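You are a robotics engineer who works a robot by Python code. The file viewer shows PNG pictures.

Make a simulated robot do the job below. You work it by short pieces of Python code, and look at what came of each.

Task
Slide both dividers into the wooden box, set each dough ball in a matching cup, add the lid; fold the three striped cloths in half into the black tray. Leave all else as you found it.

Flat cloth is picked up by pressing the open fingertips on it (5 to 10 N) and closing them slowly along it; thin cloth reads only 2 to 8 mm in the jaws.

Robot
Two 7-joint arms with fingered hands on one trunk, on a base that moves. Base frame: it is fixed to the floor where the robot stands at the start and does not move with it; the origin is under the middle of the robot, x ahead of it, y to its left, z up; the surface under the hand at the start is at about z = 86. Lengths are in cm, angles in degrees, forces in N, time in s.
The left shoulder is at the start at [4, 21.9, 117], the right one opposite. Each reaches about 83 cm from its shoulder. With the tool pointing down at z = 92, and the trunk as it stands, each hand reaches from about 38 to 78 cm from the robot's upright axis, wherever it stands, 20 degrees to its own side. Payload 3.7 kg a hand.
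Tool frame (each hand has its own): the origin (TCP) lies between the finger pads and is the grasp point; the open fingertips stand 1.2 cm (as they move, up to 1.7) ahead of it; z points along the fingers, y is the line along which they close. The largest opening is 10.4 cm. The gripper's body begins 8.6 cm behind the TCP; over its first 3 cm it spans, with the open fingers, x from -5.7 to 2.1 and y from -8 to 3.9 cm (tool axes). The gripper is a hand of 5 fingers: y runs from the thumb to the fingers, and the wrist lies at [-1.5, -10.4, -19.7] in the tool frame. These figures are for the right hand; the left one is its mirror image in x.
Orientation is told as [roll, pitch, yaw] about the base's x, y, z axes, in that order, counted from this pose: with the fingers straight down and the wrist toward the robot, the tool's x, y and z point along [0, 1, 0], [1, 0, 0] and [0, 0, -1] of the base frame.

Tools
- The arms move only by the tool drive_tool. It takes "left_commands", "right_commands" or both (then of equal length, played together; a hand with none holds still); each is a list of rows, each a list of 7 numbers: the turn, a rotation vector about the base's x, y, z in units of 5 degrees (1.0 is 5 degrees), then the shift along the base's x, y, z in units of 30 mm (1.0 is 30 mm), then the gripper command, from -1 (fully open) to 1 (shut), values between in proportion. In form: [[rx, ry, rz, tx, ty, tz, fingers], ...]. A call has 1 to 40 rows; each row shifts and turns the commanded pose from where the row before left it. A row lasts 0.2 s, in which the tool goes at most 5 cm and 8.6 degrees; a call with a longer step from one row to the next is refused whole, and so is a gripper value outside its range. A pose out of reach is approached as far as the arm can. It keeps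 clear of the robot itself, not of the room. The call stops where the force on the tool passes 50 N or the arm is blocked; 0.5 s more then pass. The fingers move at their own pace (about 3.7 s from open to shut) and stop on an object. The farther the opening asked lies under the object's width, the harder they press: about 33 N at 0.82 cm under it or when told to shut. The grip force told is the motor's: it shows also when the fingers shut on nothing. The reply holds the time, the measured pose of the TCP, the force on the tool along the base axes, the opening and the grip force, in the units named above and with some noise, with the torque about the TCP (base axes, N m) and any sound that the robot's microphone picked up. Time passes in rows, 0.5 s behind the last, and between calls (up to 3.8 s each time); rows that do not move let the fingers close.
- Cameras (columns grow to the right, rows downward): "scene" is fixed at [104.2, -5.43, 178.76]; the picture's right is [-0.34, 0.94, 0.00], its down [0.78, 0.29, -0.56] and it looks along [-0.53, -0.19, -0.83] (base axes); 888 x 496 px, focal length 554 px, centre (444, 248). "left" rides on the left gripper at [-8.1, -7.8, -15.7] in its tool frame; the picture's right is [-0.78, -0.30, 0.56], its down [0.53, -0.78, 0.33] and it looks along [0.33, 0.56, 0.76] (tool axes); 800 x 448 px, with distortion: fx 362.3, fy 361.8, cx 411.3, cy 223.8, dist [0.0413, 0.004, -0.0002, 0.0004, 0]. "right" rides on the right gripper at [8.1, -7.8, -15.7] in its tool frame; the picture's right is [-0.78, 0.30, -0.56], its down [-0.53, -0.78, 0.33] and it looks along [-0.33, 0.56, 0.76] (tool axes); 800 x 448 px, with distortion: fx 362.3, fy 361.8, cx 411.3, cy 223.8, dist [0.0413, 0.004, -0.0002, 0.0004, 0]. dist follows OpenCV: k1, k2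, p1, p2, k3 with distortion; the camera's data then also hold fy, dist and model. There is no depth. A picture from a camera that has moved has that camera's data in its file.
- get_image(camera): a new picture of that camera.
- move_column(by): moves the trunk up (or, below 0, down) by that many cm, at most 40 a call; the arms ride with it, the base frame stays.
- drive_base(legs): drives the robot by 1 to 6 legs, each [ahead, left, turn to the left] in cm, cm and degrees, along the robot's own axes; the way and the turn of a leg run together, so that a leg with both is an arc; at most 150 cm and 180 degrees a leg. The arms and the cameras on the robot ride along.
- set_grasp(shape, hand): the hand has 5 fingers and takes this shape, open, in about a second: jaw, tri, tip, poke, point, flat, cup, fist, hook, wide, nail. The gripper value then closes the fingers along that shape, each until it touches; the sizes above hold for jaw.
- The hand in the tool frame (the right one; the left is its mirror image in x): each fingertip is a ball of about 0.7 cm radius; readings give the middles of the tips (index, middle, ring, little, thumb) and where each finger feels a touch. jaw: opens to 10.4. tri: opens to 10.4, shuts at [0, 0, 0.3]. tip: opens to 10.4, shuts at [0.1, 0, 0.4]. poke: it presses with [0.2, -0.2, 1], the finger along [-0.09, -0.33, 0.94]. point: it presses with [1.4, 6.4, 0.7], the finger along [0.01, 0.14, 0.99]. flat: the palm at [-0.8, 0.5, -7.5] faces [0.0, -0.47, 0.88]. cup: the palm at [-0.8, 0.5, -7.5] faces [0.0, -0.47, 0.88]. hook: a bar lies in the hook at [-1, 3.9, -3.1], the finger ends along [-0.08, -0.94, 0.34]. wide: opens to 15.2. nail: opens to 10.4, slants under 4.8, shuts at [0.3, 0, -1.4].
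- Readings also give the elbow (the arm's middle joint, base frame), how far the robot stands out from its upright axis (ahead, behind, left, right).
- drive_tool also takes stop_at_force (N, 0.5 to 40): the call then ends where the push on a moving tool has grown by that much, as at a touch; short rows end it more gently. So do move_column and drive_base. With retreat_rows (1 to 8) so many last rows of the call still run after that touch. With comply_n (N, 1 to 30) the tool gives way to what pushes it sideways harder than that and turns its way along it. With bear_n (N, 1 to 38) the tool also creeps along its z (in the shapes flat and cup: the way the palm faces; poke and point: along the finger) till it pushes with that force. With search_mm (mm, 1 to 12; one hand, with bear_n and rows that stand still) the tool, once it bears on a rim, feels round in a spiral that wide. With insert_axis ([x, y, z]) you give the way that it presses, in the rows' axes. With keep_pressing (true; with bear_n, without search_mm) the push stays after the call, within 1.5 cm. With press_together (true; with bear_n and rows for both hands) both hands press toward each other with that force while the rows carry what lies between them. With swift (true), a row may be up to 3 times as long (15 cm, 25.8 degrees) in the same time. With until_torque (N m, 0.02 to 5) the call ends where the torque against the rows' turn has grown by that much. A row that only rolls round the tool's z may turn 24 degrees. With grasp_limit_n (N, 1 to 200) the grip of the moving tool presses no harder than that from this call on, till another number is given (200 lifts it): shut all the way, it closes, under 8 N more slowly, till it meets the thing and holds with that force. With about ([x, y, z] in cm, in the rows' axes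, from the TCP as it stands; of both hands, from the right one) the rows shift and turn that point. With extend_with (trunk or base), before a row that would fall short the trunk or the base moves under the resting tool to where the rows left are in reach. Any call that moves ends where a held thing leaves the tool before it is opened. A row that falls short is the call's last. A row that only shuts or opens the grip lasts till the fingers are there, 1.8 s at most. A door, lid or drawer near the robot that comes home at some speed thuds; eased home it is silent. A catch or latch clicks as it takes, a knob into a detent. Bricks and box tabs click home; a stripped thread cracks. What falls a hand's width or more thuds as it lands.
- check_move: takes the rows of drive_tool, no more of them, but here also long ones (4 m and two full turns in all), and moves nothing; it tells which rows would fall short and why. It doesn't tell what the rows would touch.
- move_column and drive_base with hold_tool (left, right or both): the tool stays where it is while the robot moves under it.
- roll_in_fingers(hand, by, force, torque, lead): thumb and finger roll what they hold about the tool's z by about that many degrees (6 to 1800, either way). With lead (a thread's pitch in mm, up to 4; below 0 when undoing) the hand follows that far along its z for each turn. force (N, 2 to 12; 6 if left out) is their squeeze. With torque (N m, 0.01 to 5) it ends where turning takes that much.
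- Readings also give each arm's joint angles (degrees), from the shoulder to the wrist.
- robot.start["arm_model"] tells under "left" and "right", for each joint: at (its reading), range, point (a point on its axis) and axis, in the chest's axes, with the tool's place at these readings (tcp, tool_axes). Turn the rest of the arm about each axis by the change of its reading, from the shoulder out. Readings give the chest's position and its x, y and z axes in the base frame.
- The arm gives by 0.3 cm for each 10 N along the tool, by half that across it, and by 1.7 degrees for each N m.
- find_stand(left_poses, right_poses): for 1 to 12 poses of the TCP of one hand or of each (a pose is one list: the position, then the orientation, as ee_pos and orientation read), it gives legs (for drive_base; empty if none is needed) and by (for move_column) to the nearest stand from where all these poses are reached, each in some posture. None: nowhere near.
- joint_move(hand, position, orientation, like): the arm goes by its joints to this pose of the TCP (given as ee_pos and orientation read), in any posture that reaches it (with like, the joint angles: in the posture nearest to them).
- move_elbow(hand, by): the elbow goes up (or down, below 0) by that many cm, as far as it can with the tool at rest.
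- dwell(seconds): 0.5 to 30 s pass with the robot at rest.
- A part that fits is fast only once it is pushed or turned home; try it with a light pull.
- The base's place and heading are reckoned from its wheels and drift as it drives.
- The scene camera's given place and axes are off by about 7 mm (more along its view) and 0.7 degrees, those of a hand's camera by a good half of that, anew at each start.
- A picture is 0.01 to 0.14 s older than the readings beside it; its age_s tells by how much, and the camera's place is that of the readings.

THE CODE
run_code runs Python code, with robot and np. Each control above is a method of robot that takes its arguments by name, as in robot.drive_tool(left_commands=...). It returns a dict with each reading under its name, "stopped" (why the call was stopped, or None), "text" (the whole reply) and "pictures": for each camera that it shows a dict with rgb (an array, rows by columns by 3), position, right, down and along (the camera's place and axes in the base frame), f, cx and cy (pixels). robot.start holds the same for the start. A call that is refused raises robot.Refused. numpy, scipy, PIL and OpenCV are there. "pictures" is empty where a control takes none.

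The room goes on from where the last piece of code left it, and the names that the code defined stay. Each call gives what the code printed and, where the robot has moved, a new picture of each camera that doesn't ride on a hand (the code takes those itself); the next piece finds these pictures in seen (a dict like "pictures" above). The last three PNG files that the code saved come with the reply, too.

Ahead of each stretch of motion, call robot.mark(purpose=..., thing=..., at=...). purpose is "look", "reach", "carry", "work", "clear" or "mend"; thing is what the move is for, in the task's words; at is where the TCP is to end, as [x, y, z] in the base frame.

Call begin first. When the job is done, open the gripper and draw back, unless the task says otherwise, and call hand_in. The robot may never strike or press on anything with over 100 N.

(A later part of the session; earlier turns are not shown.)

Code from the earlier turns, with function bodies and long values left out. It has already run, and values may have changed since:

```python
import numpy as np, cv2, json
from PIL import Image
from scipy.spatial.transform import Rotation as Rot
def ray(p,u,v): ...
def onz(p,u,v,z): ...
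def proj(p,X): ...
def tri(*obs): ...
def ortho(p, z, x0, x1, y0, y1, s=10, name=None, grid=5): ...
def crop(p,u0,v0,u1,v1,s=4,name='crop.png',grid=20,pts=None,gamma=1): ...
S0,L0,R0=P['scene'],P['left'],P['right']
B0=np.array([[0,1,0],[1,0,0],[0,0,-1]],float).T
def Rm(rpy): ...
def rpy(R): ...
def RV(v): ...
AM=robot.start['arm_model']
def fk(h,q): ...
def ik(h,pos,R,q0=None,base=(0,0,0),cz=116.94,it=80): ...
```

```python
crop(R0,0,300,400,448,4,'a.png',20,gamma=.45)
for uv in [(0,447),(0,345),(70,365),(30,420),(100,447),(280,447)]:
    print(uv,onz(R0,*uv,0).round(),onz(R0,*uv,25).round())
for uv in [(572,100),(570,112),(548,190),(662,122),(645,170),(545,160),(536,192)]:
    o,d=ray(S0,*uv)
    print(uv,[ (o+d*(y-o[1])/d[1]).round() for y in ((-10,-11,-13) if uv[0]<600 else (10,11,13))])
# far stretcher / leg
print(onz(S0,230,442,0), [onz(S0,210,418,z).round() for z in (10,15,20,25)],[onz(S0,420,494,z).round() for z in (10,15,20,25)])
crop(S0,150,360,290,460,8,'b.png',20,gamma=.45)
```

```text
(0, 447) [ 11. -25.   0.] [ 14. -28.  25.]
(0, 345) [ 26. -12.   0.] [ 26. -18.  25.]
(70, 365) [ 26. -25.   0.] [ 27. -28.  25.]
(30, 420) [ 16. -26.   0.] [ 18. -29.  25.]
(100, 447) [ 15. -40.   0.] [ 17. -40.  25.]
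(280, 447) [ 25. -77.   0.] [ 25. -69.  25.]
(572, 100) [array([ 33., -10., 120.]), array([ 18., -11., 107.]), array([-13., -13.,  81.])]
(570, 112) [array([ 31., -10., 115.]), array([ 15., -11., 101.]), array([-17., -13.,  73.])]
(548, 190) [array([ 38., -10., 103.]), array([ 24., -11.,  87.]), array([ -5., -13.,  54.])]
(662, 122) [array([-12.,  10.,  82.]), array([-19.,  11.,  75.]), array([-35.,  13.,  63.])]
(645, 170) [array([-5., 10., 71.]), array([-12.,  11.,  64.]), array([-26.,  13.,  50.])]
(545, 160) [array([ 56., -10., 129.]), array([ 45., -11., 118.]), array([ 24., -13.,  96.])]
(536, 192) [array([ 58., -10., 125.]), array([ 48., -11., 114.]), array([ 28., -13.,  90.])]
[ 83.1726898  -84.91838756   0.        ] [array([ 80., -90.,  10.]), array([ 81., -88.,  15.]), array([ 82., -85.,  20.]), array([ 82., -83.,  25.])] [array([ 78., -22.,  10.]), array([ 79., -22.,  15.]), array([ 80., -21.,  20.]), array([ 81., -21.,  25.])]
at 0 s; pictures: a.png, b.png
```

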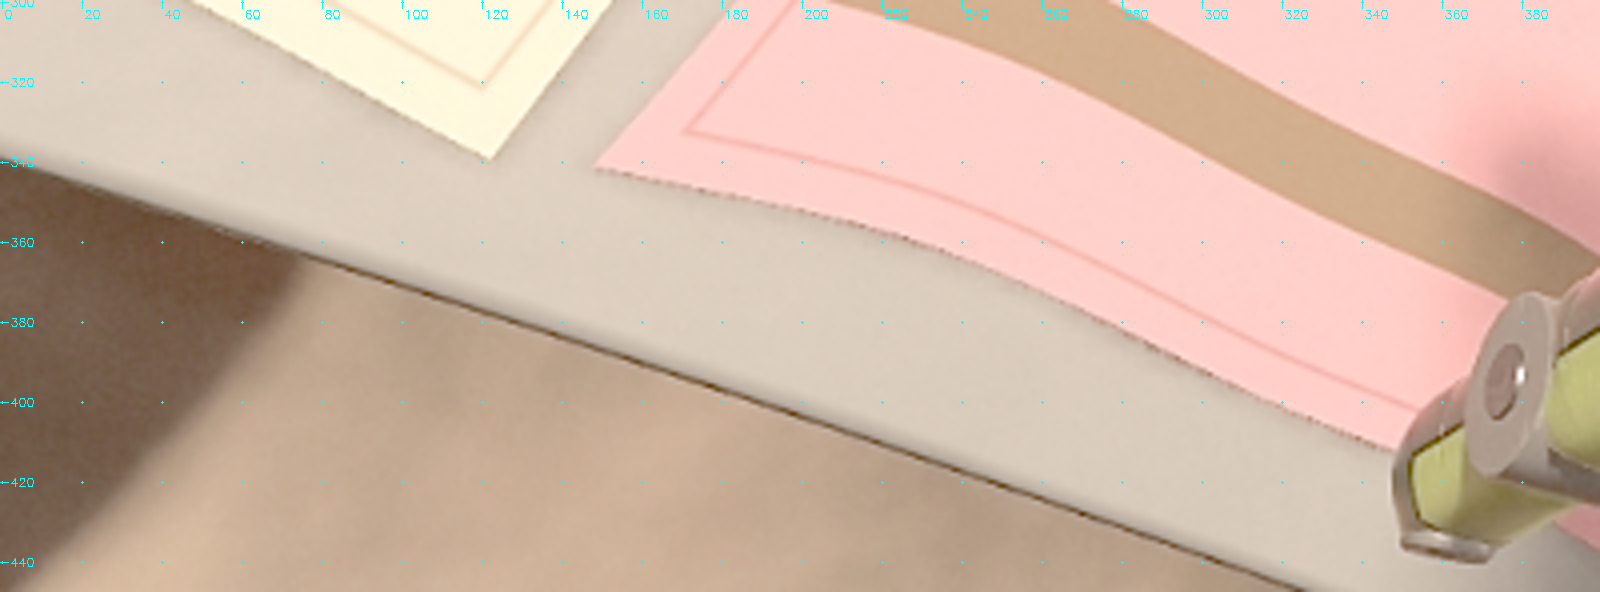

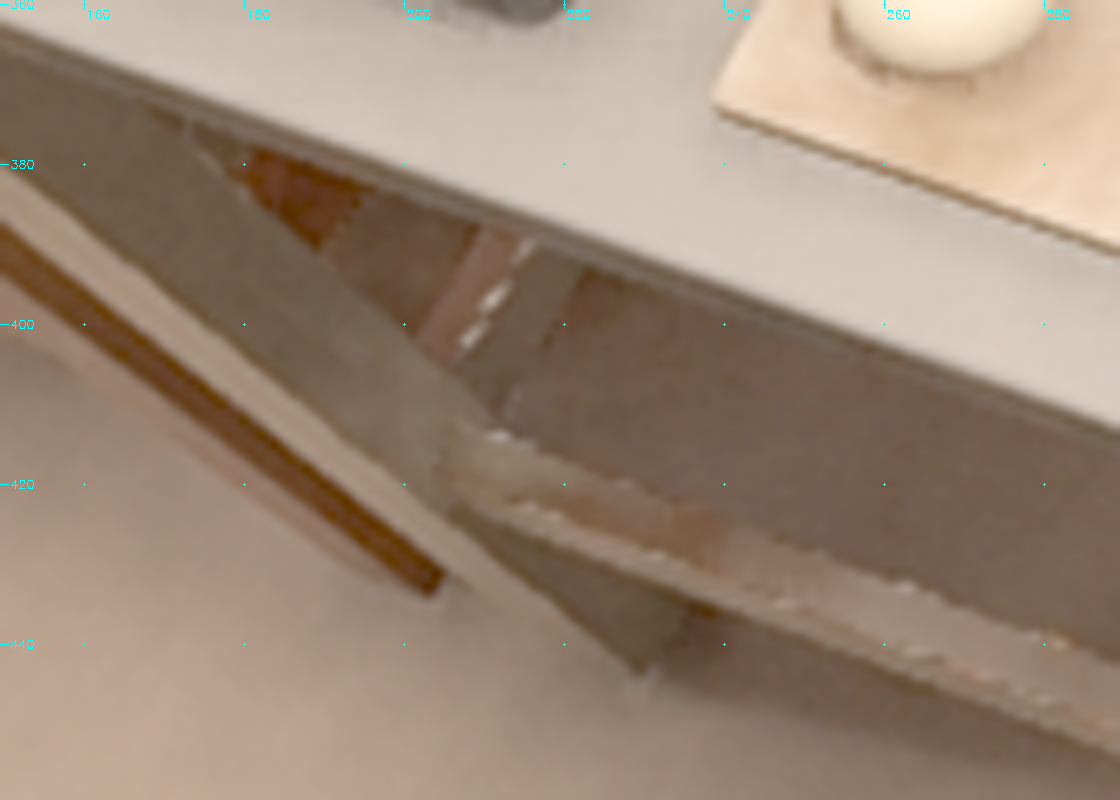

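```python
from scipy.spatial.transform import Slerp
ST={'r':robot.start}; GR={'left':-1.,'right':-1.}
def pose(h): r=ST['r']; return np.array(r[h+'_ee_pos'],float),Rm(r[h+'_orientation'])
def gw(w): return float(np.clip(1-2*w/10.4,-1,1))
def toR(o): o=np.array(o,float); return o if o.shape==(3,3) else Rm(o)
def dense(p0,R0_,wps,blend=4.):
    Ps=[p0]+[np.array(w[0],float) for w in wps]; Rs=[R0_]
    for w in wps: Rs.append(Rs[-1] if w[1] is None else toR(w[1]))
    L=[max(np.linalg.norm(Ps[i+1]-Ps[i]),np.degrees(Rot.from_matrix(Rs[i+1]@Rs[i].T).magnitude())*0.58,1e-3) for i in range(len(wps))]
    s=np.r_[0,np.cumsum(L)]; sl=Slerp(s,Rot.from_matrix(np.array(Rs))); Ps=np.array(Ps)
    lin=lambda t:np.array([np.interp(t,s,Ps[:,k]) for k in range(3)])
    bl=np.broadcast_to(blend,(max(len(wps)-1,1),))
    def f(t):
        t=min(max(t,0),s[-1])
        for i in range(1,len(s)-1):
            b=min(bl[i-1],L[i-1]*.5,L[i]*.5)
            if abs(t-s[i])<b:
                u=(t-s[i]+b)/(2*b); a,c=lin(s[i]-b),lin(s[i]+b)
                ra,rb,rc=sl(s[i]-b),sl(s[i]),sl(s[i]+b)
                r1=Slerp([0,1],Rot.concatenate([ra,rb]))(u); r2=Slerp([0,1],Rot.concatenate([rb,rc]))(u)
                return (1-u)**2*a+2*u*(1-u)*Ps[i]+u*u*c, Slerp([0,1],Rot.concatenate([r1,r2]))(u).as_matrix()
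        return lin(t),sl(t).as_matrix()
    return f,s[-1]
def profile(Ltot,v=4.2,acc=1.3,dec=0.9,n=None):
    for N in ([n] if n else range(1,200)):
        k=np.arange(N); sp=np.minimum(np.minimum((k+.7)*acc,(N-k-.4)*dec),v)
        if n or sp.sum()>=Ltot: break
    return np.cumsum(sp)/sp.sum()
def mkrows(h,wps,g=None,v=4.2,blend=4.,n=None,start=None,acc=1.3,dec=0.9):
    p,R=start or pose(h); f,Lt=dense(p,R,wps,blend); rows=[]
    fr=profile(Lt,v,acc,dec,n)
    for u in fr:
        p2,R2=f(u*Lt)
        gg=GR[h] if g is None else (g(u) if callable(g) else g)
        rows.append([*(np.degrees(Rot.from_matrix(R2@R.T).as_rotvec())/5),*((p2-p)/3),gg]); p,R=p2,R2
    return [[float(x) for x in r] for r in rows]
def show(r,hs=('left','right')):
    s=f"t={r['time']} stopped={r['stopped']} base={r['robot x, y, heading']} cz={r['chest position'][2]}"
    for h in hs: s+=f"\n {h}: {r[h+'_ee_pos']} {r[h+'_orientation']} F={r[h+'_ft_force']} M={r[h+'_moment']} gap={r[h+'_finger_gap']} gf={r[h+'_grasp_force']} q={np.round(r[h+'_joint angles']).astype(int).tolist()} el={r[h+'_elbow']}"
    for k in r:
        if any(w in k for w in('sound','touch','heard','note','mean')): s+=f"\n {k}: {r[k]}"
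    print(s)
def drive(left=None,right=None,quiet=False,**kw):
    a={}
    if left is not None: a['left_commands']=left
    if right is not None: a['right_commands']=right
    r=robot.drive_tool(**a,**kw); ST['r']=r
    if left is not None: GR['left']=left[-1][6]
    if right is not None: GR['right']=right[-1][6]
    if not quiet: show(r,[h for h,x in(('left',left),('right',right)) if x is not None])
    return r
def both(lw,rw,gl=None,gr=None,**k):
    n=max(len(mkrows('left',lw,**k)),len(mkrows('right',rw,**k)))
    return mkrows('left',lw,gl,n=n,**k),mkrows('right',rw,gr,n=n,**k)
V={}
def snap(c,key=None,save=None):
    p=robot.get_image(camera=c)['pictures'][c]; p=dict(p); p['cam']=c; p['st']=ST['r']
    if key: V[key]=p
    if save: Image.fromarray(p['rgb']).save(save)
    return p
for k,p,c in(('S0',S0,'scene'),('L0',L0,'left'),('R0',R0,'right')): p=dict(p);p['cam']=c;p['st']=robot.start;V[k]=p
def vcam(h,pos,R):
    sx=-1 if h=='left' else 1; R=toR(R)
    return dict(position=np.array(pos)+R@[8.1*sx,-7.8,-15.7],right=R@[-.78,.3*sx,-.56*sx],down=R@[-.53*sx,-.78,.33],along=R@[-.33*sx,.56,.76],f=362.3,fy=361.8,cx=411.3,cy=223.8,dist=L0['dist'])
slots=np.array([[30,8.3,90.5],[53,8.3,90.5],[30,-1,90.5],[53,-1,90.5]])
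for pos,o in [([50,30,104],[0,0,-95]),([54,26,104],[0,0,-100]),([54,24,106],[0,0,-110]),([52,26,104],[-10,0,-105]),([52,26,104],[-10,10,-100]),([54,10,106],[0,0,-50]),([54,14,106],[0,0,-70])]:
    c=vcam('left',pos,o); print(pos,o,c['position'].round(),proj(c,slots).round().tolist(),ik('left',pos,Rm(o)))
for pos,o in [([33,-40,102],[0,0,60]),([34,-40,102],[0,0,50])]:
    print(ik('right',pos,Rm(o)), robot.check_move(right_commands=mkrows('right',[(pos,o)]))['text'])
print(onz(S0,543,131,0),onz(S0,327,68,0),onz(S0,855,205,0))
```

```text
[50, 30, 104] [0, 0, -95] [ 43.  38. 120.] [[561.0, 21.0], [390.0, 171.0], [512.0, -12.0], [367.0, 126.0]] (array([ 84.,  52., -66.,  71., 116., -97., -71.]), 0.0, 0.0, array([ 25.,  46., 116.]))
[54, 26, 104] [0, 0, -100] [ 47.  35. 120.] [[597.0, 10.0], [418.0, 180.0], [534.0, -17.0], [386.0, 135.0]] (array([ 87.,  40., -69.,  57., 115., -99., -77.]), 0.0, 0.0, array([ 29.,  41., 117.]))
[54, 24, 106] [0, 0, -110] [ 49.  34. 122.] [[560.0, 44.0], [419.0, 216.0], [497.0, 26.0], [378.0, 177.0]] (array([  92.,   35.,  -73.,   51.,  118., -105.,  -85.]), 0.0, 0.0, array([ 31.,  39., 119.]))
[52, 26, 104] [-10, 0, -105] [ 49.  35. 121.] [[536.0, 70.0], [374.0, 210.0], [481.0, 41.0], [341.0, 165.0]] (array([  91.,   36.,  -77.,   49.,  120., -108.,  -79.]), 0.0, 0.0, array([ 31.,  39., 118.]))
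[52, 26, 104] [-10, 10, -100] [ 48.  32. 122.] [[546.0, 26.0], [366.0, 172.0], [489.0, -18.0], [329.0, 118.0]] (array([  94.,   37.,  -81.,   57.,  116., -103.,  -70.]), 0.0, 0.0, array([ 30.,  40., 119.]))
[54, 10, 106] [0, 0, -50] [ 43.  11. 122.] [[1147.0, 463.0], [532.0, 307.0], [1106.0, 234.0], [553.0, 205.0]] (array([ 84.,  37., -65.,  92.,  83., -75.,   3.]), 0.0, 0.0, array([ 30.,  40., 115.]))
[54, 14, 106] [0, 0, -70] [ 44.  19. 122.] [[952.0, 181.0], [518.0, 258.0], [858.0, 56.0], [505.0, 170.0]] (array([ 83.,  38., -62.,  82.,  98., -80., -27.]), 0.0, 0.0, array([ 30.,  40., 115.]))
(array([-19.,  73.,  42., 111., 109., -90., -43.]), 0.0, 0.0, array([  3., -52., 109.])) every row is in reach
right fingertips at the last pose, as now bent (base frame): [[35.3, -34.6, 101.9], [36.8, -35.3, 101.8], [38.3, -36.2, 102.2], [39.5, -37.1, 104.1], [29.9, -45.0, 102.0]]
(array([-19.,  71.,  43., 113., 104., -88., -34.]), 0.0, 0.0, array([  2., -52., 108.])) every row is in reach
right fingertips at the last pose, as now bent (base frame): [[37.2, -35.1, 101.8], [38.5, -36.1, 101.7], [39.8, -37.2, 102.1], [40.9, -38.3, 104.0], [30.1, -44.4, 101.9]]
[-84.90026701 -26.9649206    0.        ] [ -90.83695633 -139.18248363    0.        ] [-87.40492889 104.08543544   0.        ]
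at 0 s; pictures: scene
```

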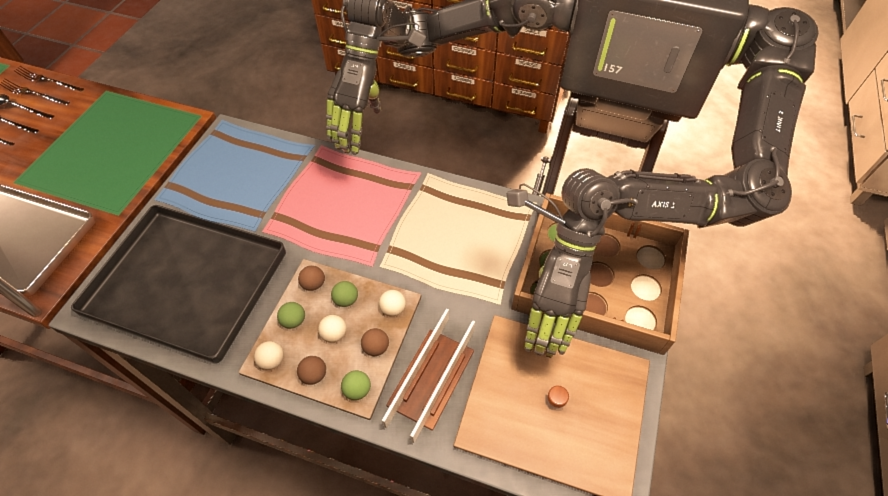

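```python
print(robot.get_image(camera='scene')['time'])
maskL=np.zeros((448,800),np.uint8)
cv2.fillPoly(maskL,[np.array([(0,310),(70,310),(280,155),(340,155),(420,192),(420,220),(360,250),(415,335),(495,410),(495,448),(0,448)])],1)
free=np.pad(1-maskL,1); DT=cv2.distanceTransform(free,cv2.DIST_L2,5)[1:-1,1:-1]
def marg(c,X):
    uv=proj(c,X); m=[]
    for u,v in uv:
        m.append(DT[int(v),int(u)] if 0<=u<800 and 0<=v<448 else -1)
    return min(m)
res=[]
for x in (42,46,50,54):
  for y in (26,29):
    for z in (102,106):
      for ro in (-10,0,10,20):
        for pi in (-30,-20,-10,0,10):
          for ya in (-70,-80,-90,-100,-110):
            R=RV([ro,0,0])@RV([0,pi,0])@Rm([0,0,ya]); c=vcam('left',[x,y,z],R)
            m=marg(c,slots)
            if m>45: res.append((round(np.linalg.norm(c['position']-[41,4,90]),1),m,x,y,z,ro,pi,ya))
res.sort()
for r_ in res[:25]:
    R=RV([r_[5],0,0])@RV([0,r_[6],0])@Rm([0,0,r_[7]]); print(r_,vcam('left',r_[2:5],R)['position'].round(),ik('left',r_[2:5],R)[:3])
```

```text
Traceback (most recent call last):
  File "code8", line 2, in <module>
    print(robot.get_image(camera='scene')['time'])
          ~~~~~~~~~~~~~~~~~~~~~~~~~~~~~~~^^^^^^^^
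KeyError: 'time'
at 0 s; pictures: none, as the robot has not moved
```

```python
maskL=np.zeros((448,800),np.uint8)
cv2.fillPoly(maskL,[np.array([(0,310),(70,310),(280,155),(340,155),(420,192),(420,220),(360,250),(415,335),(495,410),(495,448),(0,448)])],1)
free=np.pad(1-maskL,1); DT=cv2.distanceTransform(free,cv2.DIST_L2,5)[1:-1,1:-1]
def marg(c,X):
    uv=proj(c,X); m=[]
    for u,v in uv:
        m.append(DT[int(v),int(u)] if 0<=u<800 and 0<=v<448 else -1)
    return min(m)
res=[]
for x in (42,46,50,54):
  for y in (26,29):
    for z in (102,106):
      for ro in (-10,0,10,20):
        for pi in (-30,-20,-10,0,10):
          for ya in (-70,-80,-90,-100,-110):
            R=RV([ro,0,0])@RV([0,pi,0])@Rm([0,0,ya]); c=vcam('left',[x,y,z],R)
            m=marg(c,slots)
            if m>45: res.append((round(float(np.linalg.norm(c['position']-[41,4,90])),1),int(m),x,y,z,ro,pi,ya))
res.sort()
for r_ in res[:25]:
    R=RV([r_[5],0,0])@RV([0,r_[6],0])@Rm([0,0,r_[7]]); print(r_,vcam('left',r_[2:5],R)['position'].round(),ik('left',r_[2:5],R)[:3])
```

```text
(46.1, 51, 54, 29, 106, -10, 10, -70) [ 47.  36. 122.] (array([ 82.,  46., -57.,  57., 113., -96., -51.]), 0.0, 0.0)
at 0 s; pictures: none, as the robot has not moved
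```

```python
res=[]
for x in (46,50,54,58):
  for y in (26,29,32):
    for z in (100,104,108):
      for ro in (-30,-20,-10,0):
        for pi in (-20,-10,0,10):
          for ya in (-60,-70,-80,-90,-100):
            R=RV([ro,0,0])@RV([0,pi,0])@Rm([0,0,ya]); c=vcam('left',[x,y,z],R)
            m=marg(c,slots)
            if m>42: res.append((round(float(np.linalg.norm(c['position']-[41,4,90])),1),int(m),x,y,z,ro,pi,ya))
res.sort()
for r_ in res[:25]:
    R=RV([r_[5],0,0])@RV([0,r_[6],0])@Rm([0,0,r_[7]]); print(r_,vcam('left',r_[2:5],R)['position'].round(),ik('left',r_[2:5],R)[:3])
```

```text
(39.8, 43, 46, 26, 100, -30, -10, -80) [ 34.  38. 109.] (array([ 31.,  60., -18.,  93., 124., -72., -67.]), 0.0, 0.0)
(40.3, 42, 46, 26, 104, -10, 0, -60) [ 35.  31. 119.] (array([ 61.,  66., -43., 101., 108., -74., -28.]), 0.0, 0.0)
(40.8, 45, 50, 26, 100, -30, 0, -80) [ 41.  39. 110.] (array([ 49.,  50., -29.,  73., 121., -87., -65.]), 0.0, 0.0)
(41.1, 45, 46, 29, 100, -20, 0, -60) [ 35.  37. 114.] (array([ 42.,  67., -31.,  94., 118., -70., -42.]), 0.0, 0.0)
(41.1, 49, 46, 26, 104, -30, -20, -90) [ 33.  39. 110.] (array([ 33.,  64., -18.,  98., 127., -69., -76.]), 0.0, 0.0)
(41.3, 48, 46, 26, 104, -20, 0, -60) [ 35.  34. 118.] (array([ 49.,  65., -32.,  98., 115., -71., -33.]), 0.0, 0.0)
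(41.6, 46, 46, 26, 104, -20, -10, -80) [ 34.  37. 115.] (array([ 48.,  65., -31.,  97., 120., -73., -58.]), 0.0, 0.0)
(41.8, 66, 46, 26, 104, -30, -10, -80) [ 34.  38. 113.] (array([ 36.,  60., -18.,  94., 124., -75., -61.]), 0.0, 0.0)
(41.9, 50, 54, 26, 100, -30, 0, -90) [ 46.  41. 110.] (array([ 63.,  41., -37.,  52., 120., -97., -80.]), 0.0, 0.0)
(41.9, 53, 46, 26, 104, -30, -20, -100) [ 34.  40. 110.] (array([ 39.,  62., -22.,  94., 127., -76., -84.]), 0.0, 0.0)
(42.0, 44, 46, 26, 104, -30, 0, -60) [ 35.  36. 116.] (array([ 38.,  61., -20.,  95., 120., -72., -37.]), 0.0, 0.0)
(42.1, 48, 46, 29, 100, -30, 0, -60) [ 35.  39. 112.] (array([ 32.,  62., -18.,  90., 122., -73., -46.]), 0.0, 0.0)
(42.2, 61, 50, 26, 104, -30, -10, -90) [ 39.  40. 112.] (array([ 50.,  52., -26.,  79., 122., -85., -72.]), 0.0, 0.0)
(42.3, 46, 50, 26, 104, -20, 10, -60) [ 42.  34. 119.] (array([ 63.,  54., -42.,  79., 114., -85., -34.]), 0.0, 0.0)
(42.4, 42, 46, 29, 100, -30, -10, -80) [ 34.  41. 109.] (array([ 31.,  61., -16.,  89., 126., -77., -70.]), 0.0, 0.0)
(42.5, 46, 54, 26, 100, -30, 10, -80) [ 48.  40. 112.] (array([  67.,   38.,  -40.,   44.,  119., -100.,  -69.]), 0.0, 0.0)
(42.5, 49, 46, 26, 104, -30, -10, -90) [ 35.  40. 112.] (array([ 42.,  58., -21.,  90., 126., -82., -70.]), 0.0, 0.0)
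(42.6, 44, 50, 26, 104, -20, 0, -80) [ 41.  37. 117.] (array([ 62.,  53., -39.,  78., 118., -87., -57.]), 0.0, 0.0)
(42.6, 52, 46, 26, 104, -30, 0, -70) [ 36.  38. 115.] (array([ 41.,  58., -21.,  90., 122., -79., -47.]), 0.0, 0.0)
(42.9, 60, 50, 26, 104, -30, 0, -80) [ 41.  39. 114.] (array([ 54.,  50., -29.,  74., 122., -88., -60.]), 0.0, 0.0)
(43.0, 53, 50, 26, 104, -30, -10, -100) [ 41.  41. 112.] (array([ 56.,  51., -31.,  74., 124., -91., -82.]), 0.0, 0.0)
(43.1, 44, 46, 29, 104, -20, -10, -70) [ 33.  38. 115.] (array([ 43.,  70., -28.,  98., 122., -68., -53.]), 0.0, 0.0)
(43.1, 47, 50, 26, 104, -30, 10, -60) [ 42.  37. 118.] (array([ 55.,  51., -31.,  75., 118., -86., -37.]), 0.0, 0.0)
(43.1, 47, 50, 29, 100, -30, 10, -60) [ 42.  40. 114.] (array([ 52.,  52., -31.,  70., 118., -87., -45.]), 0.0, 0.0)
(43.3, 55, 46, 26, 108, -10, 0, -60) [ 35.  31. 123.] (array([ 68.,  65., -44.,  99., 109., -78., -25.]), 0.0, 0.0)
at 0 s; pictures: none, as the robot has not moved
```

```python
LPARK=([46,26,108],RV([-10,0,0])@Rm([0,0,-60]))
robot.mark(purpose="reach",thing="divider",at=[33,-40,102])
l,r=both([([45,9,106],[0,0,-25])],[([33,-40,102],[0,0,60])])
drive(l,r)
snap('left','L1','l.png');snap('right','R1','r.png');snap('scene','S1')
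```

```text
t=3.5 stopped=None base=[0.01, -0.16, 0.1] cz=117.0
 left: [44.91, 9.12, 106.12] [0.0, 0.1, -25.1] F=[-0.1, 0.2, 0.1] M=[-0.01, -0.02, 0.0] gap=10.36 gf=0.2 q=[74, 37, -53, 120, 63, -96, 46] el=[29.79, 39.6, 111.09]
 right: [32.89, -39.85, 102.15] [0.2, 0.1, 59.8] F=[-0.2, -0.2, 0.0] M=[0.03, -0.02, 0.0] gap=10.37 gf=0.0 q=[-2, 65, 34, 112, 103, -101, -39] el=[5.3, -51.08, 104.6]
at 3 s; pictures: scene, l.png, r.png
```

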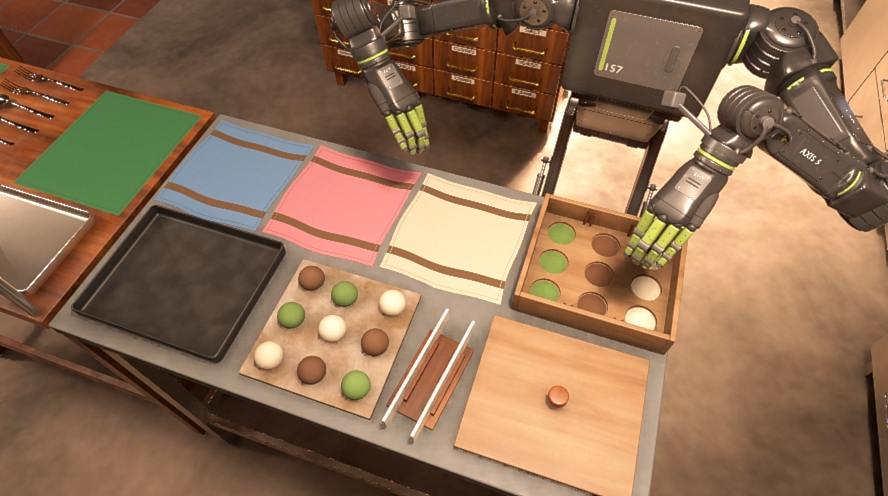

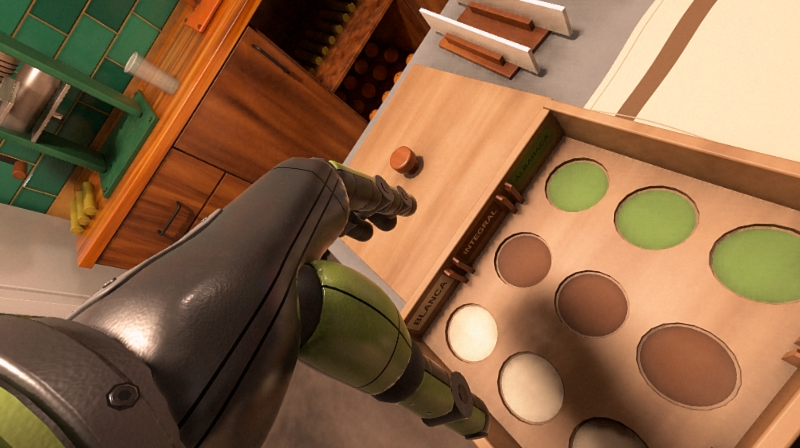

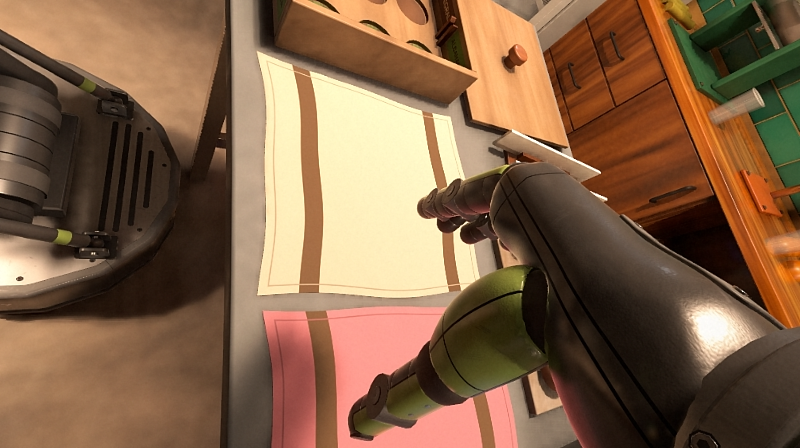

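```python
R1,L1,S1=V['R1'],V['L1'],V['S1']
crop(R1,0,0,280,340,3,'a.png',20,gamma=.5)
for uv in [(178,170),(170,215),(150,255),(100,290),(20,312),(160,125),(120,88),(193,178),(222,140),(100,245),(115,100),(60,165),(70,238)]:
    print(uv,[onz(R1,*uv,z).round().tolist() for z in (0,10,20,30)])
crop(L1,390,80,800,448,3,'b.png',20,gamma=.7)
crop(S1,505,185,700,360,6,'c.png',10,gamma=.8)
```

```text
(178, 170) [[26.0, 17.0, 0.0], [25.0, 12.0, 10.0], [25.0, 7.0, 20.0], [25.0, 2.0, 30.0]]
(170, 215) [[25.0, 2.0, 0.0], [24.0, -2.0, 10.0], [24.0, -5.0, 20.0], [24.0, -9.0, 30.0]]
(150, 255) [[21.0, -10.0, 0.0], [21.0, -13.0, 10.0], [21.0, -15.0, 20.0], [21.0, -18.0, 30.0]]
(100, 290) [[12.0, -19.0, 0.0], [13.0, -21.0, 10.0], [14.0, -23.0, 20.0], [15.0, -25.0, 30.0]]
(20, 312) [[-0.0, -23.0, 0.0], [2.0, -25.0, 10.0], [4.0, -26.0, 20.0], [5.0, -28.0, 30.0]]
(160, 125) [[21.0, 31.0, 0.0], [21.0, 25.0, 10.0], [21.0, 18.0, 20.0], [21.0, 12.0, 30.0]]
(120, 88) [[11.0, 41.0, 0.0], [12.0, 34.0, 10.0], [13.0, 27.0, 20.0], [14.0, 20.0, 30.0]]
(193, 178) [[30.0, 15.0, 0.0], [29.0, 10.0, 10.0], [28.0, 5.0, 20.0], [28.0, 0.0, 30.0]]
(222, 140) [[37.0, 30.0, 0.0], [36.0, 24.0, 10.0], [35.0, 18.0, 20.0], [33.0, 11.0, 30.0]]
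(100, 245) [[11.0, -7.0, 0.0], [12.0, -10.0, 10.0], [13.0, -13.0, 20.0], [14.0, -16.0, 30.0]]
(115, 100) [[10.0, 36.0, 0.0], [11.0, 30.0, 10.0], [12.0, 23.0, 20.0], [13.0, 16.0, 30.0]]
(60, 165) [[2.0, 14.0, 0.0], [3.0, 9.0, 10.0], [5.0, 4.0, 20.0], [7.0, -1.0, 30.0]]
(70, 238) [[5.0, -6.0, 0.0], [7.0, -9.0, 10.0], [8.0, -12.0, 20.0], [10.0, -15.0, 30.0]]
at 3 s; pictures: a.png, b.png, c.png
```

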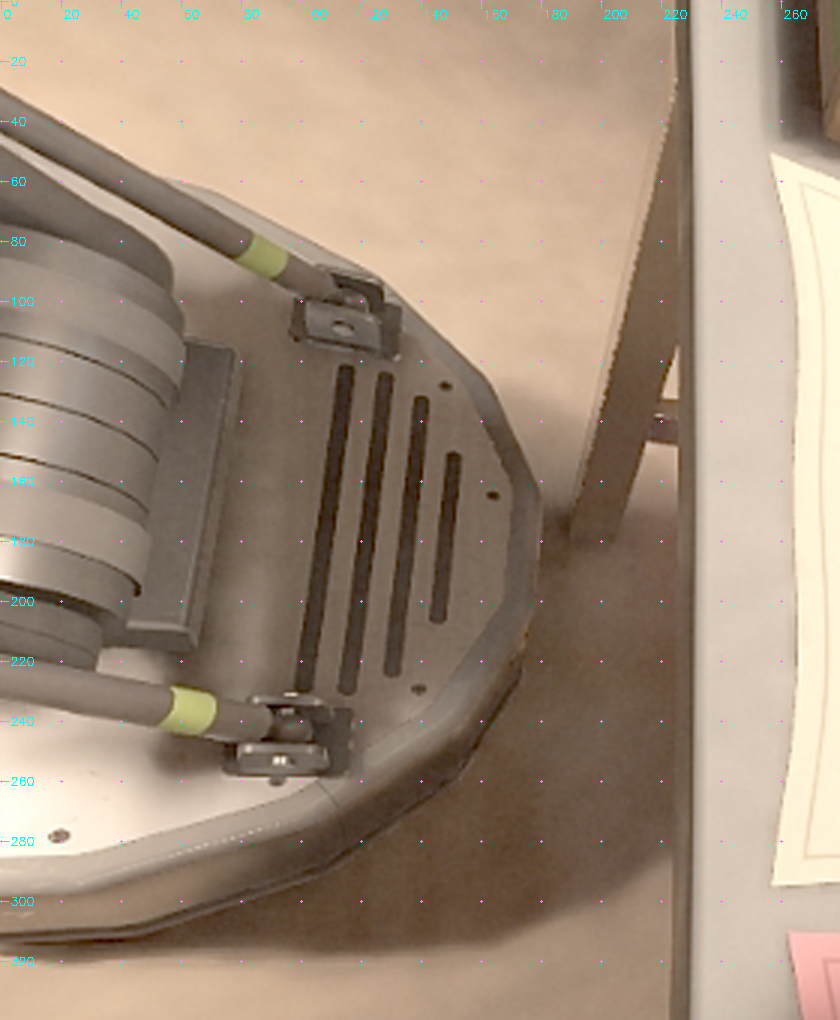

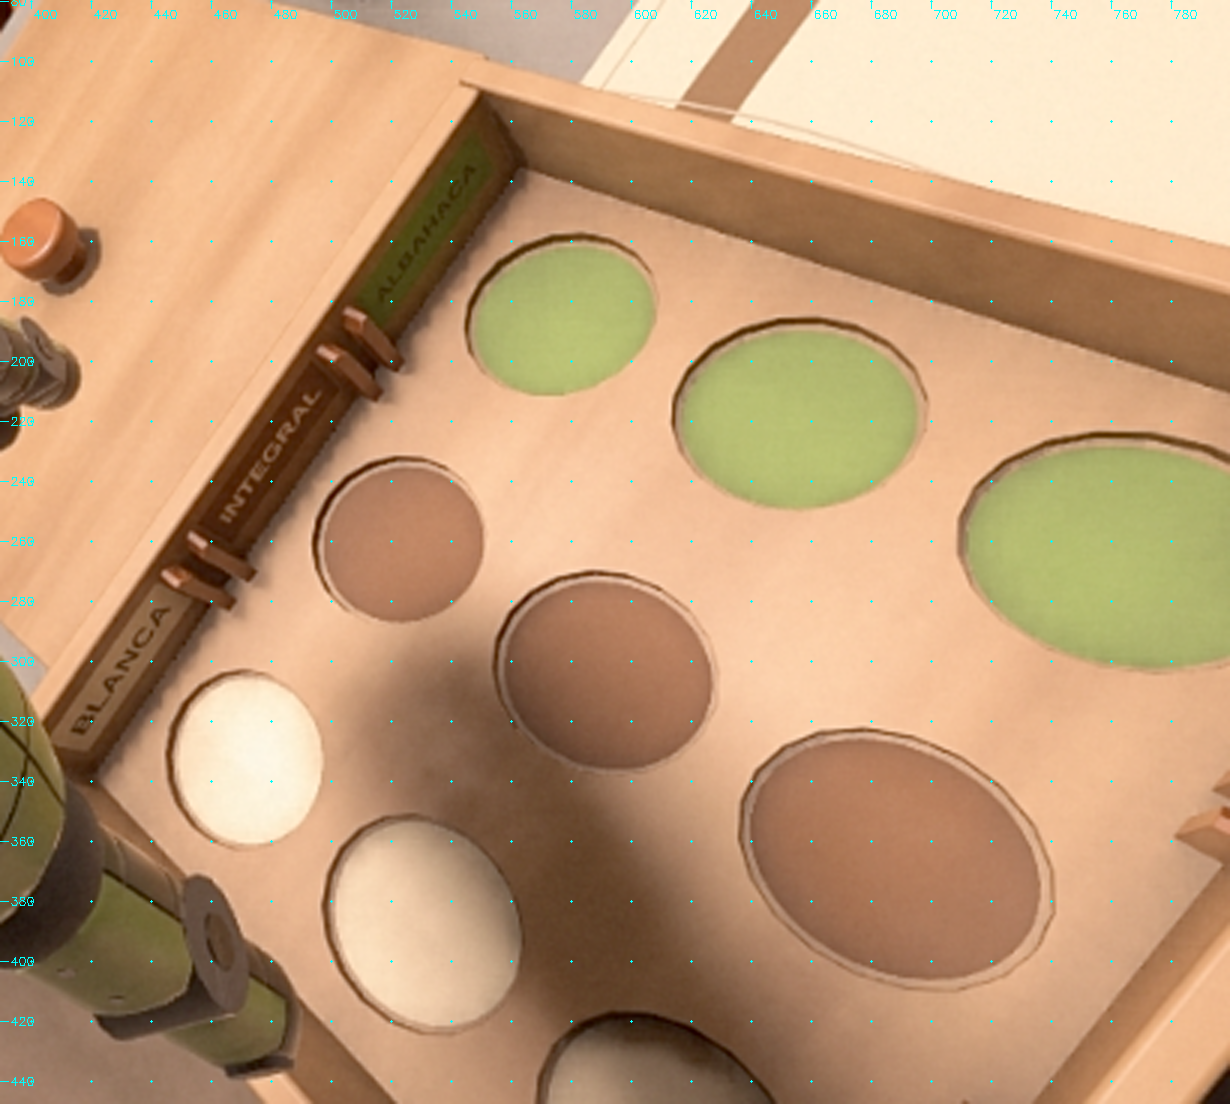

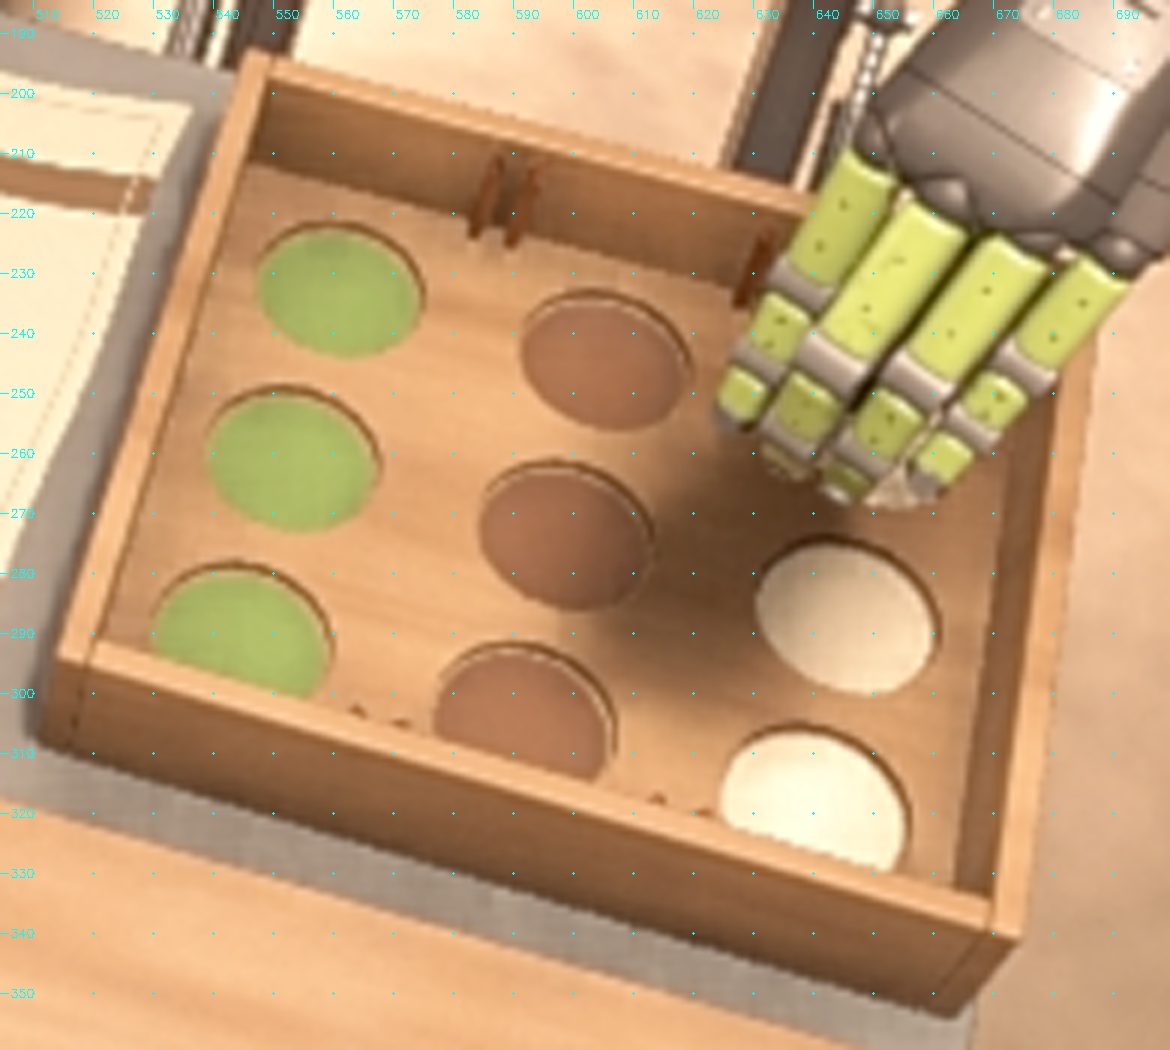

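```python
def lean(a,yaw): # fingers tipped away from the robot (+x) by a
    return RV([0,-a,0])@Rm([0,0,yaw])
tests={'divB':([73,-16.5,90.5],Rm([0,0,85])),'divA':([72,-22,90.5],Rm([0,0,85])),'divBup':([73,-16.5,100],Rm([0,0,85])),'slotL':([41,8.3,90.5],Rm([0,0,90])),'slotR':([41,-1,90.5],Rm([0,0,90])),'slotLup':([41,8.3,100],Rm([0,0,90])),
'b1':([79,-47,89],Rm([0,0,45])),'b2':([62,-47,89],Rm([0,0,45])),'b3':([79,-31,89],Rm([0,0,45])),
'c1':([48,13,89],Rm([0,0,45])),'c2':([34,13,89],Rm([0,0,45])),'c3':([34,-5,89],Rm([0,0,45])),'c2up':([34,13,100],Rm([0,0,45])),'lid':([69,1.4,89],Rm([0,0,45])),'lid2':([41,4,96],Rm([0,0,45]))}
for base in [(10,-18,25),(10,-14,30),(12,-16,20),(11,-16,35)]:
    print(base)
    for k,(p_,R_) in tests.items():
        q,e1,e2,el=ik('right',p_,R_,q0=[40,30,30,90,70,-80,-20],base=base,it=60)
        print('  ',k,q.astype(int).tolist(),e1,e2,el)
```

```text
(10, -18, 25)
   divB [51, 34, -27, 71, 73, -84, -46] 0.0 0.0 [ 50. -42. 102.]
   divA [46, 42, -24, 77, 78, -85, -48] 0.0 0.0 [ 48. -47. 102.]
   divBup [64, 39, -35, 72, 81, -88, -39] 0.0 0.0 [ 52. -43. 108.]
   slotL [49, 8, -59, 107, 46, -82, 11] 0.0 0.0 [ 46. -28.  97.]
   slotR [42, 22, -54, 124, 49, -85, 11] 0.0 0.0 [ 46. -37.  96.]
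   slotLup [70, 11, -63, 108, 62, -82, 22] 0.0 0.0 [ 51. -27. 107.]
   b1 [32, 53, 5, 63, 67, -80, -44] 0.0 0.0 [ 44. -54. 102.]
   b2 [-19, 49, 41, 108, 74, -81, -28] 0.0 0.0 [ 29. -61.  98.]
   b3 [37, 41, -7, 75, 55, -78, -23] 0.0 0.0 [ 46. -48.  99.]
   c1 [48, -4, -57, 92, 14, -91, 43] 0.0 0.0 [ 43. -22.  97.]
   c2 [36, -15, -66, 102, -1, -105, 50] 0.0 0.0 [ 35. -19.  93.]
   c3 [1, -6, -52, 141, -22, -111, 16] 0.0 0.0 [ 22. -31.  86.]
   c2up [83, -10, -80, 104, 48, -102, 84] 0.0 0.0 [ 47. -16. 114.]
   lid [49, 10, -33, 78, 27, -79, 12] 0.0 0.0 [ 47. -30.  98.]
   lid2 [63, 8, -70, 121, 35, -107, 69] 0.0 0.0 [ 50. -26. 103.]
(10, -14, 30)
   divB [42, 46, -20, 78, 78, -84, -46] 0.0 0.0 [ 50. -42. 102.]
   divA [35, 53, -14, 82, 84, -85, -50] 0.0 0.0 [ 48. -46. 102.]
   divBup [57, 52, -29, 79, 87, -89, -39] 0.0 0.0 [ 52. -43. 107.]
   slotL [44, 19, -54, 119, 46, -86, 13] 0.0 0.0 [ 48. -27.  96.]
   slotR [35, 33, -46, 134, 51, -86, 12] 0.0 0.0 [ 47. -37.  96.]
   slotLup [67, 22, -60, 120, 63, -85, 26] 0.0 0.0 [ 54. -26. 106.]
   b1 [20, 59, 18, 59, 72, -80, -50] 0.0 0.0 [ 44. -51. 103.]
   b2 [-27, 45, 57, 104, 77, -86, -37] 0.0 0.0 [ 28. -56.  98.]
   b3 [26, 50, 4, 78, 61, -78, -26] 0.0 0.0 [ 46. -47. 100.]
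   c1 [39, 3, -49, 105, 10, -98, 39] 0.0 0.0 [ 42. -20.  93.]
   c2 [24, -12, -58, 114, -12, -110, 40] 0.0 0.0 [ 32. -17.  89.]
   c3 [-10, -4, -45, 142, -27, -109, 9] 4.48 9.2 [ 19. -30.  86.]
   c2up [91, 0, -86, 117, 57, -99, 97] 0.0 0.0 [ 51. -13. 118.]
   lid [42, 20, -26, 90, 29, -83, 12] 0.0 0.0 [ 48. -29.  96.]
   lid2 [71, 22, -76, 133, 43, -104, 82] 0.0 0.0 [ 54. -25. 108.]
(12, -16, 20)
   divB [52, 32, -30, 73, 74, -84, -46] 0.0 0.0 [ 50. -42. 102.]
   divA [48, 40, -28, 78, 79, -85, -48] 0.0 0.0 [ 48. -47. 102.]
   divBup [65, 36, -38, 74, 83, -88, -38] 0.0 0.0 [ 52. -43. 108.]
   slotL [50, 6, -63, 109, 46, -82, 12] 0.0 0.0 [ 47. -28.  97.]
   slotR [43, 21, -57, 126, 49, -86, 11] 0.0 0.0 [ 46. -37.  96.]
   slotLup [71, 8, -66, 110, 63, -82, 24] 0.0 0.0 [ 52. -27. 108.]
   b1 [36, 50, 0, 63, 67, -80, -45] 0.0 0.0 [ 44. -53. 102.]
   b2 [-16, 52, 35, 108, 76, -80, -29] 0.0 0.0 [ 28. -60.  99.]
   b3 [39, 39, -10, 76, 55, -79, -24] 0.0 0.0 [ 46. -48.  99.]
   c1 [47, -6, -61, 94, 15, -92, 44] 0.0 0.0 [ 43. -22.  96.]
   c2 [32, -18, -70, 104, -3, -106, 48] 0.0 0.0 [ 34. -19.  92.]
   c3 [-4, -7, -56, 142, -25, -110, 12] 0.23 0.5 [ 20. -30.  86.]
   c2up [87, -14, -83, 106, 52, -99, 89] 0.0 0.0 [ 48. -16. 116.]
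   lid [49, 9, -38, 81, 28, -79, 13] 0.0 0.0 [ 48. -30.  98.]
   lid2 [67, 6, -75, 123, 38, -105, 74] 0.0 0.0 [ 51. -26. 105.]
(11, -16, 35)
   divB [34, 51, -14, 85, 79, -83, -42] 0.0 0.0 [ 51. -44. 101.]
   divA [24, 57, -6, 89, 85, -82, -45] 0.0 0.0 [ 49. -48. 102.]
   divBup [50, 58, -24, 87, 88, -87, -34] 0.0 0.0 [ 54. -45. 107.]
   slotL [43, 20, -53, 120, 43, -87, 17] 0.0 0.0 [ 49. -27.  96.]
   slotR [33, 34, -45, 137, 47, -87, 17] 0.0 0.0 [ 49. -36.  95.]
   slotLup [67, 24, -60, 121, 61, -86, 31] 0.0 0.0 [ 56. -25. 107.]
   b1 [1, 59, 34, 69, 73, -80, -45] 0.0 0.0 [ 44. -53. 102.]
   b2 [-32, 38, 65, 109, 76, -88, -36] 0.0 0.0 [ 29. -56.  96.]
   b3 [14, 52, 14, 86, 62, -77, -21] 0.0 0.0 [ 46. -49.  99.]
   c1 [37, 3, -46, 106, 7, -100, 40] 0.0 0.0 [ 43. -20.  93.]
   c2 [23, -13, -56, 113, -15, -110, 40] 0.0 0.0 [ 32. -17.  89.]
   c3 [-14, -8, -46, 142, -34, -107, 8] 4.08 8.4 [ 18. -31.  86.]
   c2up [91, 1, -86, 115, 57, -101, 100] 0.0 0.0 [ 52. -12. 118.]
   lid [38, 23, -23, 95, 27, -85, 15] 0.0 0.0 [ 49. -30.  95.]
   lid2 [74, 22, -79, 133, 44, -105, 88] 0.0 0.0 [ 56. -23. 109.]
at 3 s; pictures: none, as the robot has not moved
```

```python
def base_leg(tx,ty,th):
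    x,y,h0=ST['r']['robot x, y, heading']; d=th-h0
    v=RV([0,0,-(h0+d/2)])@[tx-x,ty-y,0]; s=np.sinc(d/360)
    return [float(v[0]/s),float(v[1]/s),float(d)]
robot.mark(purpose="reach",thing="divider",at=[57,-40,107])
r=robot.move_column(by=5); ST['r']=r
leg=base_leg(10,-18,25); print(leg)
r=robot.drive_base(legs=[leg]); ST['r']=r; show(r); print(r['stands out'])
r=robot.set_grasp(shape='tri',hand='right'); ST['r']=r; print(r['text'])
snap('left','L2','l.png');snap('right','R2','r.png');snap('scene','S2')
```

```text
[5.921313308323236, -19.739458302188506, 24.9]
t=6.5 stopped=None base=[9.19, -17.66, 24.5] cz=121.89
 left: [46.47, 9.87, 111.15] [-0.1, 0.0, -0.4] F=[0.4, 0.4, -0.1] M=[-0.04, 0.03, -0.03] gap=10.36 gf=0.0 q=[75, 37, -53, 120, 63, -96, 46] el=[20.1, 31.1, 116.1]
 right: [56.01, -39.6, 107.38] [0.0, 0.2, 84.5] F=[-0.3, 0.0, 0.0] M=[0.01, -0.05, -0.02] gap=10.37 gf=0.0 q=[-2, 65, 34, 112, 103, -101, -38] el=[35.91, -61.69, 109.71]
[53.0, 30.0, 47.0, 58.0]
time: 7.4
left_ee_pos: [46.75, 9.62, 111.11]
left_orientation: [0.1, 0.2, -0.4]
left_ft_force: [0.0, -0.1, 0.0]
left_moment: [0.0, -0.02, 0.0]
left_finger_gap: 10.36
left_grasp_force: 0.1
left_shape: jaw
left_fingertips: [[-0.61, 5.7, 0.31], [1.15, 5.94, 0.42], [2.75, 6.0, 0.01], [4.24, 5.73, -1.98], [0.02, -5.96, 0.16]]
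left_joint angles: [74.6, 36.7, -52.7, 120.3, 63.4, -96.2, 45.6]
left_elbow: [20.29, 31.01, 116.09]
right_ee_pos: [56.31, -39.89, 107.16]
right_orientation: [0.2, 0.1, 84.5]
right_ft_force: [0.0, 0.0, 0.0]
right_moment: [0.0, 0.0, 0.01]
right_finger_gap: 10.22
right_grasp_force: 0.1
right_shape: tri
right_fingertips: [[0.78, 5.8, 0.27], [-0.85, 5.87, 0.35], [-2.42, -0.86, -4.98], [-3.59, -0.96, -5.59], [0.08, -6.01, 0.17]]
right_joint angles: [-1.7, 65.2, 34.4, 112.1, 103.4, -100.9, -38.7]
right_elbow: [35.9, -61.7, 109.61]
trunk travel left (down, up): [-45.7, 1.5]
robot x, y, heading: [9.22, -17.7, 24.5]
stands out: [53.0, 30.0, 47.0, 58.0]
chest position: [10.01, -17.49, 121.93]
chest axes: [[0.9085, 0.4178, -0.0017], [-0.4178, 0.9085, 0.0014], [0.0021, -0.0006, 1.0]]
at 7 s; pictures: scene, l.png, r.png
```

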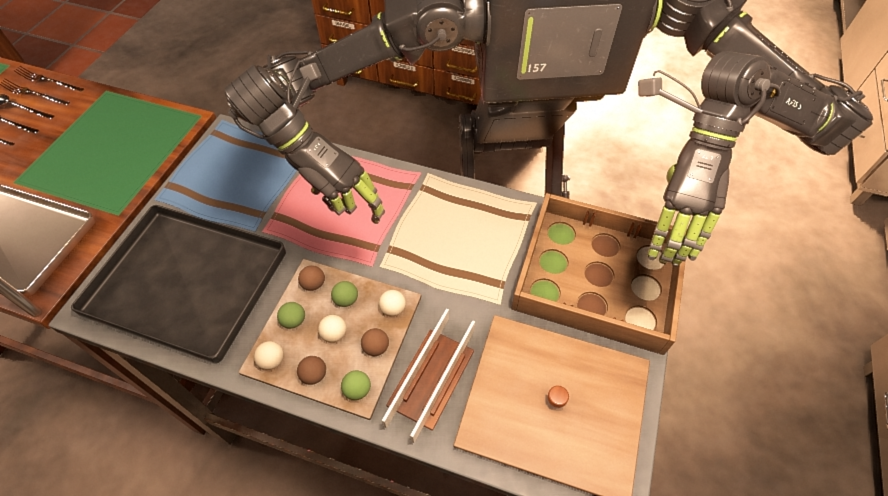

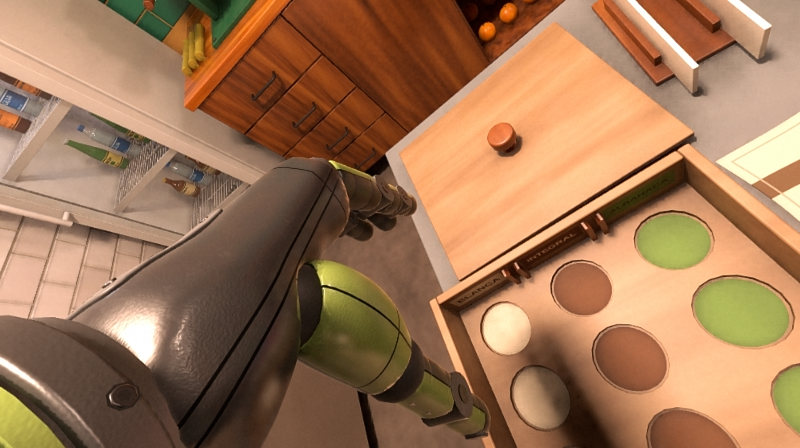

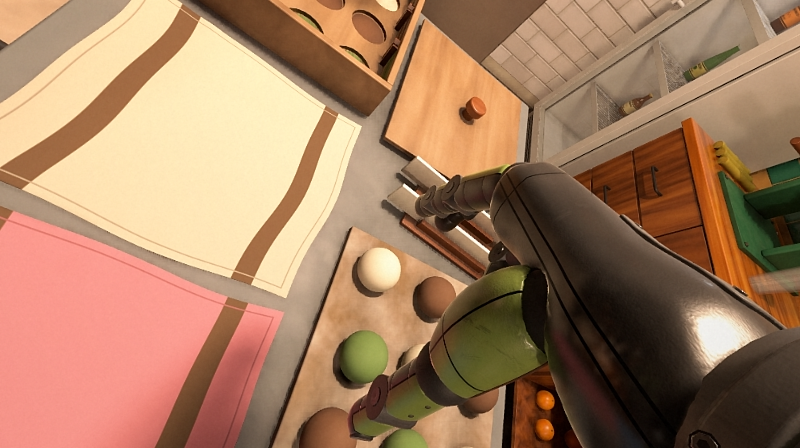

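```python
L2,R2,S2=V['L2'],V['R2'],V['S2']
print(L2['position'],R2['position'],L2['age_s'])
print(np.array(ST['r']['left_ee_pos'])+Rm(ST['r']['left_orientation'])@[-8.1,-7.8,-15.7])
def tiles(items,name,half=14,s=7,cols=8):
    T=[]
    for lab,p,(u,v) in items:
        M=np.array([[s,0,(half-u)*s],[0,s,(half-v)*s]],float)
        im=np.ascontiguousarray(cv2.warpAffine(p['rgb'],M,(2*half*s,2*half*s),flags=cv2.INTER_CUBIC))
        c=half*s
        for d in (-1,1):
            cv2.line(im,(c+d*5,c),(c+d*14,c),(0,255,255),1);cv2.line(im,(c,c+d*5),(c,c+d*14),(0,255,255),1)
        cv2.circle(im,(c,c),1,(255,0,255),-1)
        cv2.putText(im,lab,(2,12),0,.42,(0,0,255),1); cv2.putText(im,f'{u:.1f},{v:.1f}',(2,2*c-4),0,.42,(0,0,255),1)
        im[0]=0;im[:,0]=0;T.append(im)
    while len(T)%cols: T.append(np.zeros_like(T[0]))
    Image.fromarray(np.vstack([np.hstack(T[i:i+cols]) for i in range(0,len(T),cols)])).save(name)
OB={
'crFL':{'S2':(500.5,304),'L0':(669,355),'L1':(584,107),'L2':(716,162),'R1':(451,117),'R2':(361,126)},
'crFR':{'S2':(380.5,265.5),'R0':(312,101),'R2':(286,297)},
'crNR':{'S2':(427,173),'R0':(123,338),'R1':(258,294)},
'crNL':{'S2':(536,202),'R1':(257,51)},
'pkNL':{'S2':(421,173),'R0':(150,341),'R1':(263,310.5)},
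'pkFL':{'S2':(373,265),'R0':(324,109),'R2':(284,312)},
'lidNR':{'S2':(494,315),'L0':(636,302),'L1':(552,98),'L2':(694,131),'R1':(473,121),'R2':(384,137)},
'lidFR':{'S2':(453.5,445),'L0':(472,84),'L1':(413,63),'L2':(556,22)},
'lidFL':{'L2':(399,153),'R2':(529,106),'R1':(529,21)},
'lidNL':{'S2':(649,360),'R2':(426,19)},
'knob':{'S2':(558,395.5),'L0':(383,250),'L1':(402,159),'L2':(500,135),'R1':(520,54),'R2':(476,106)},
'boxFR':{'S2':(514,294.5),'L0':(612,360),'L2':(689,143),'R1':(478,75),'R2':(391,89)},
'boxFL':{'S2':(674.5,341),'L2':(429,301)},
'dA':{'S2':(447.2,308.5),'L0':(744.5,160),'L2':(769,26),'R2':(404,184)},
'dB':{'S2':(473.2,320.3),'L0':(633,205),'L2':(696,65),'R2':(418,155),'L1':(531,50),'R1':(511,130)},
'bdNL':{'S2':(421,294),'R2':(352,227)},
}
it_=[(k+' '+v,V[v],uv) for k,o in OB.items() for v,uv in o.items()]
tiles(it_[:32],'a.png'); tiles(it_[32:],'b.png')
```

```text
[ 38.99   1.51 126.78] [ 47.49 -46.8  122.87] 0.113
[ 38.94825064   1.54687999 126.82297045]
at 7 s; pictures: a.png, b.png
```

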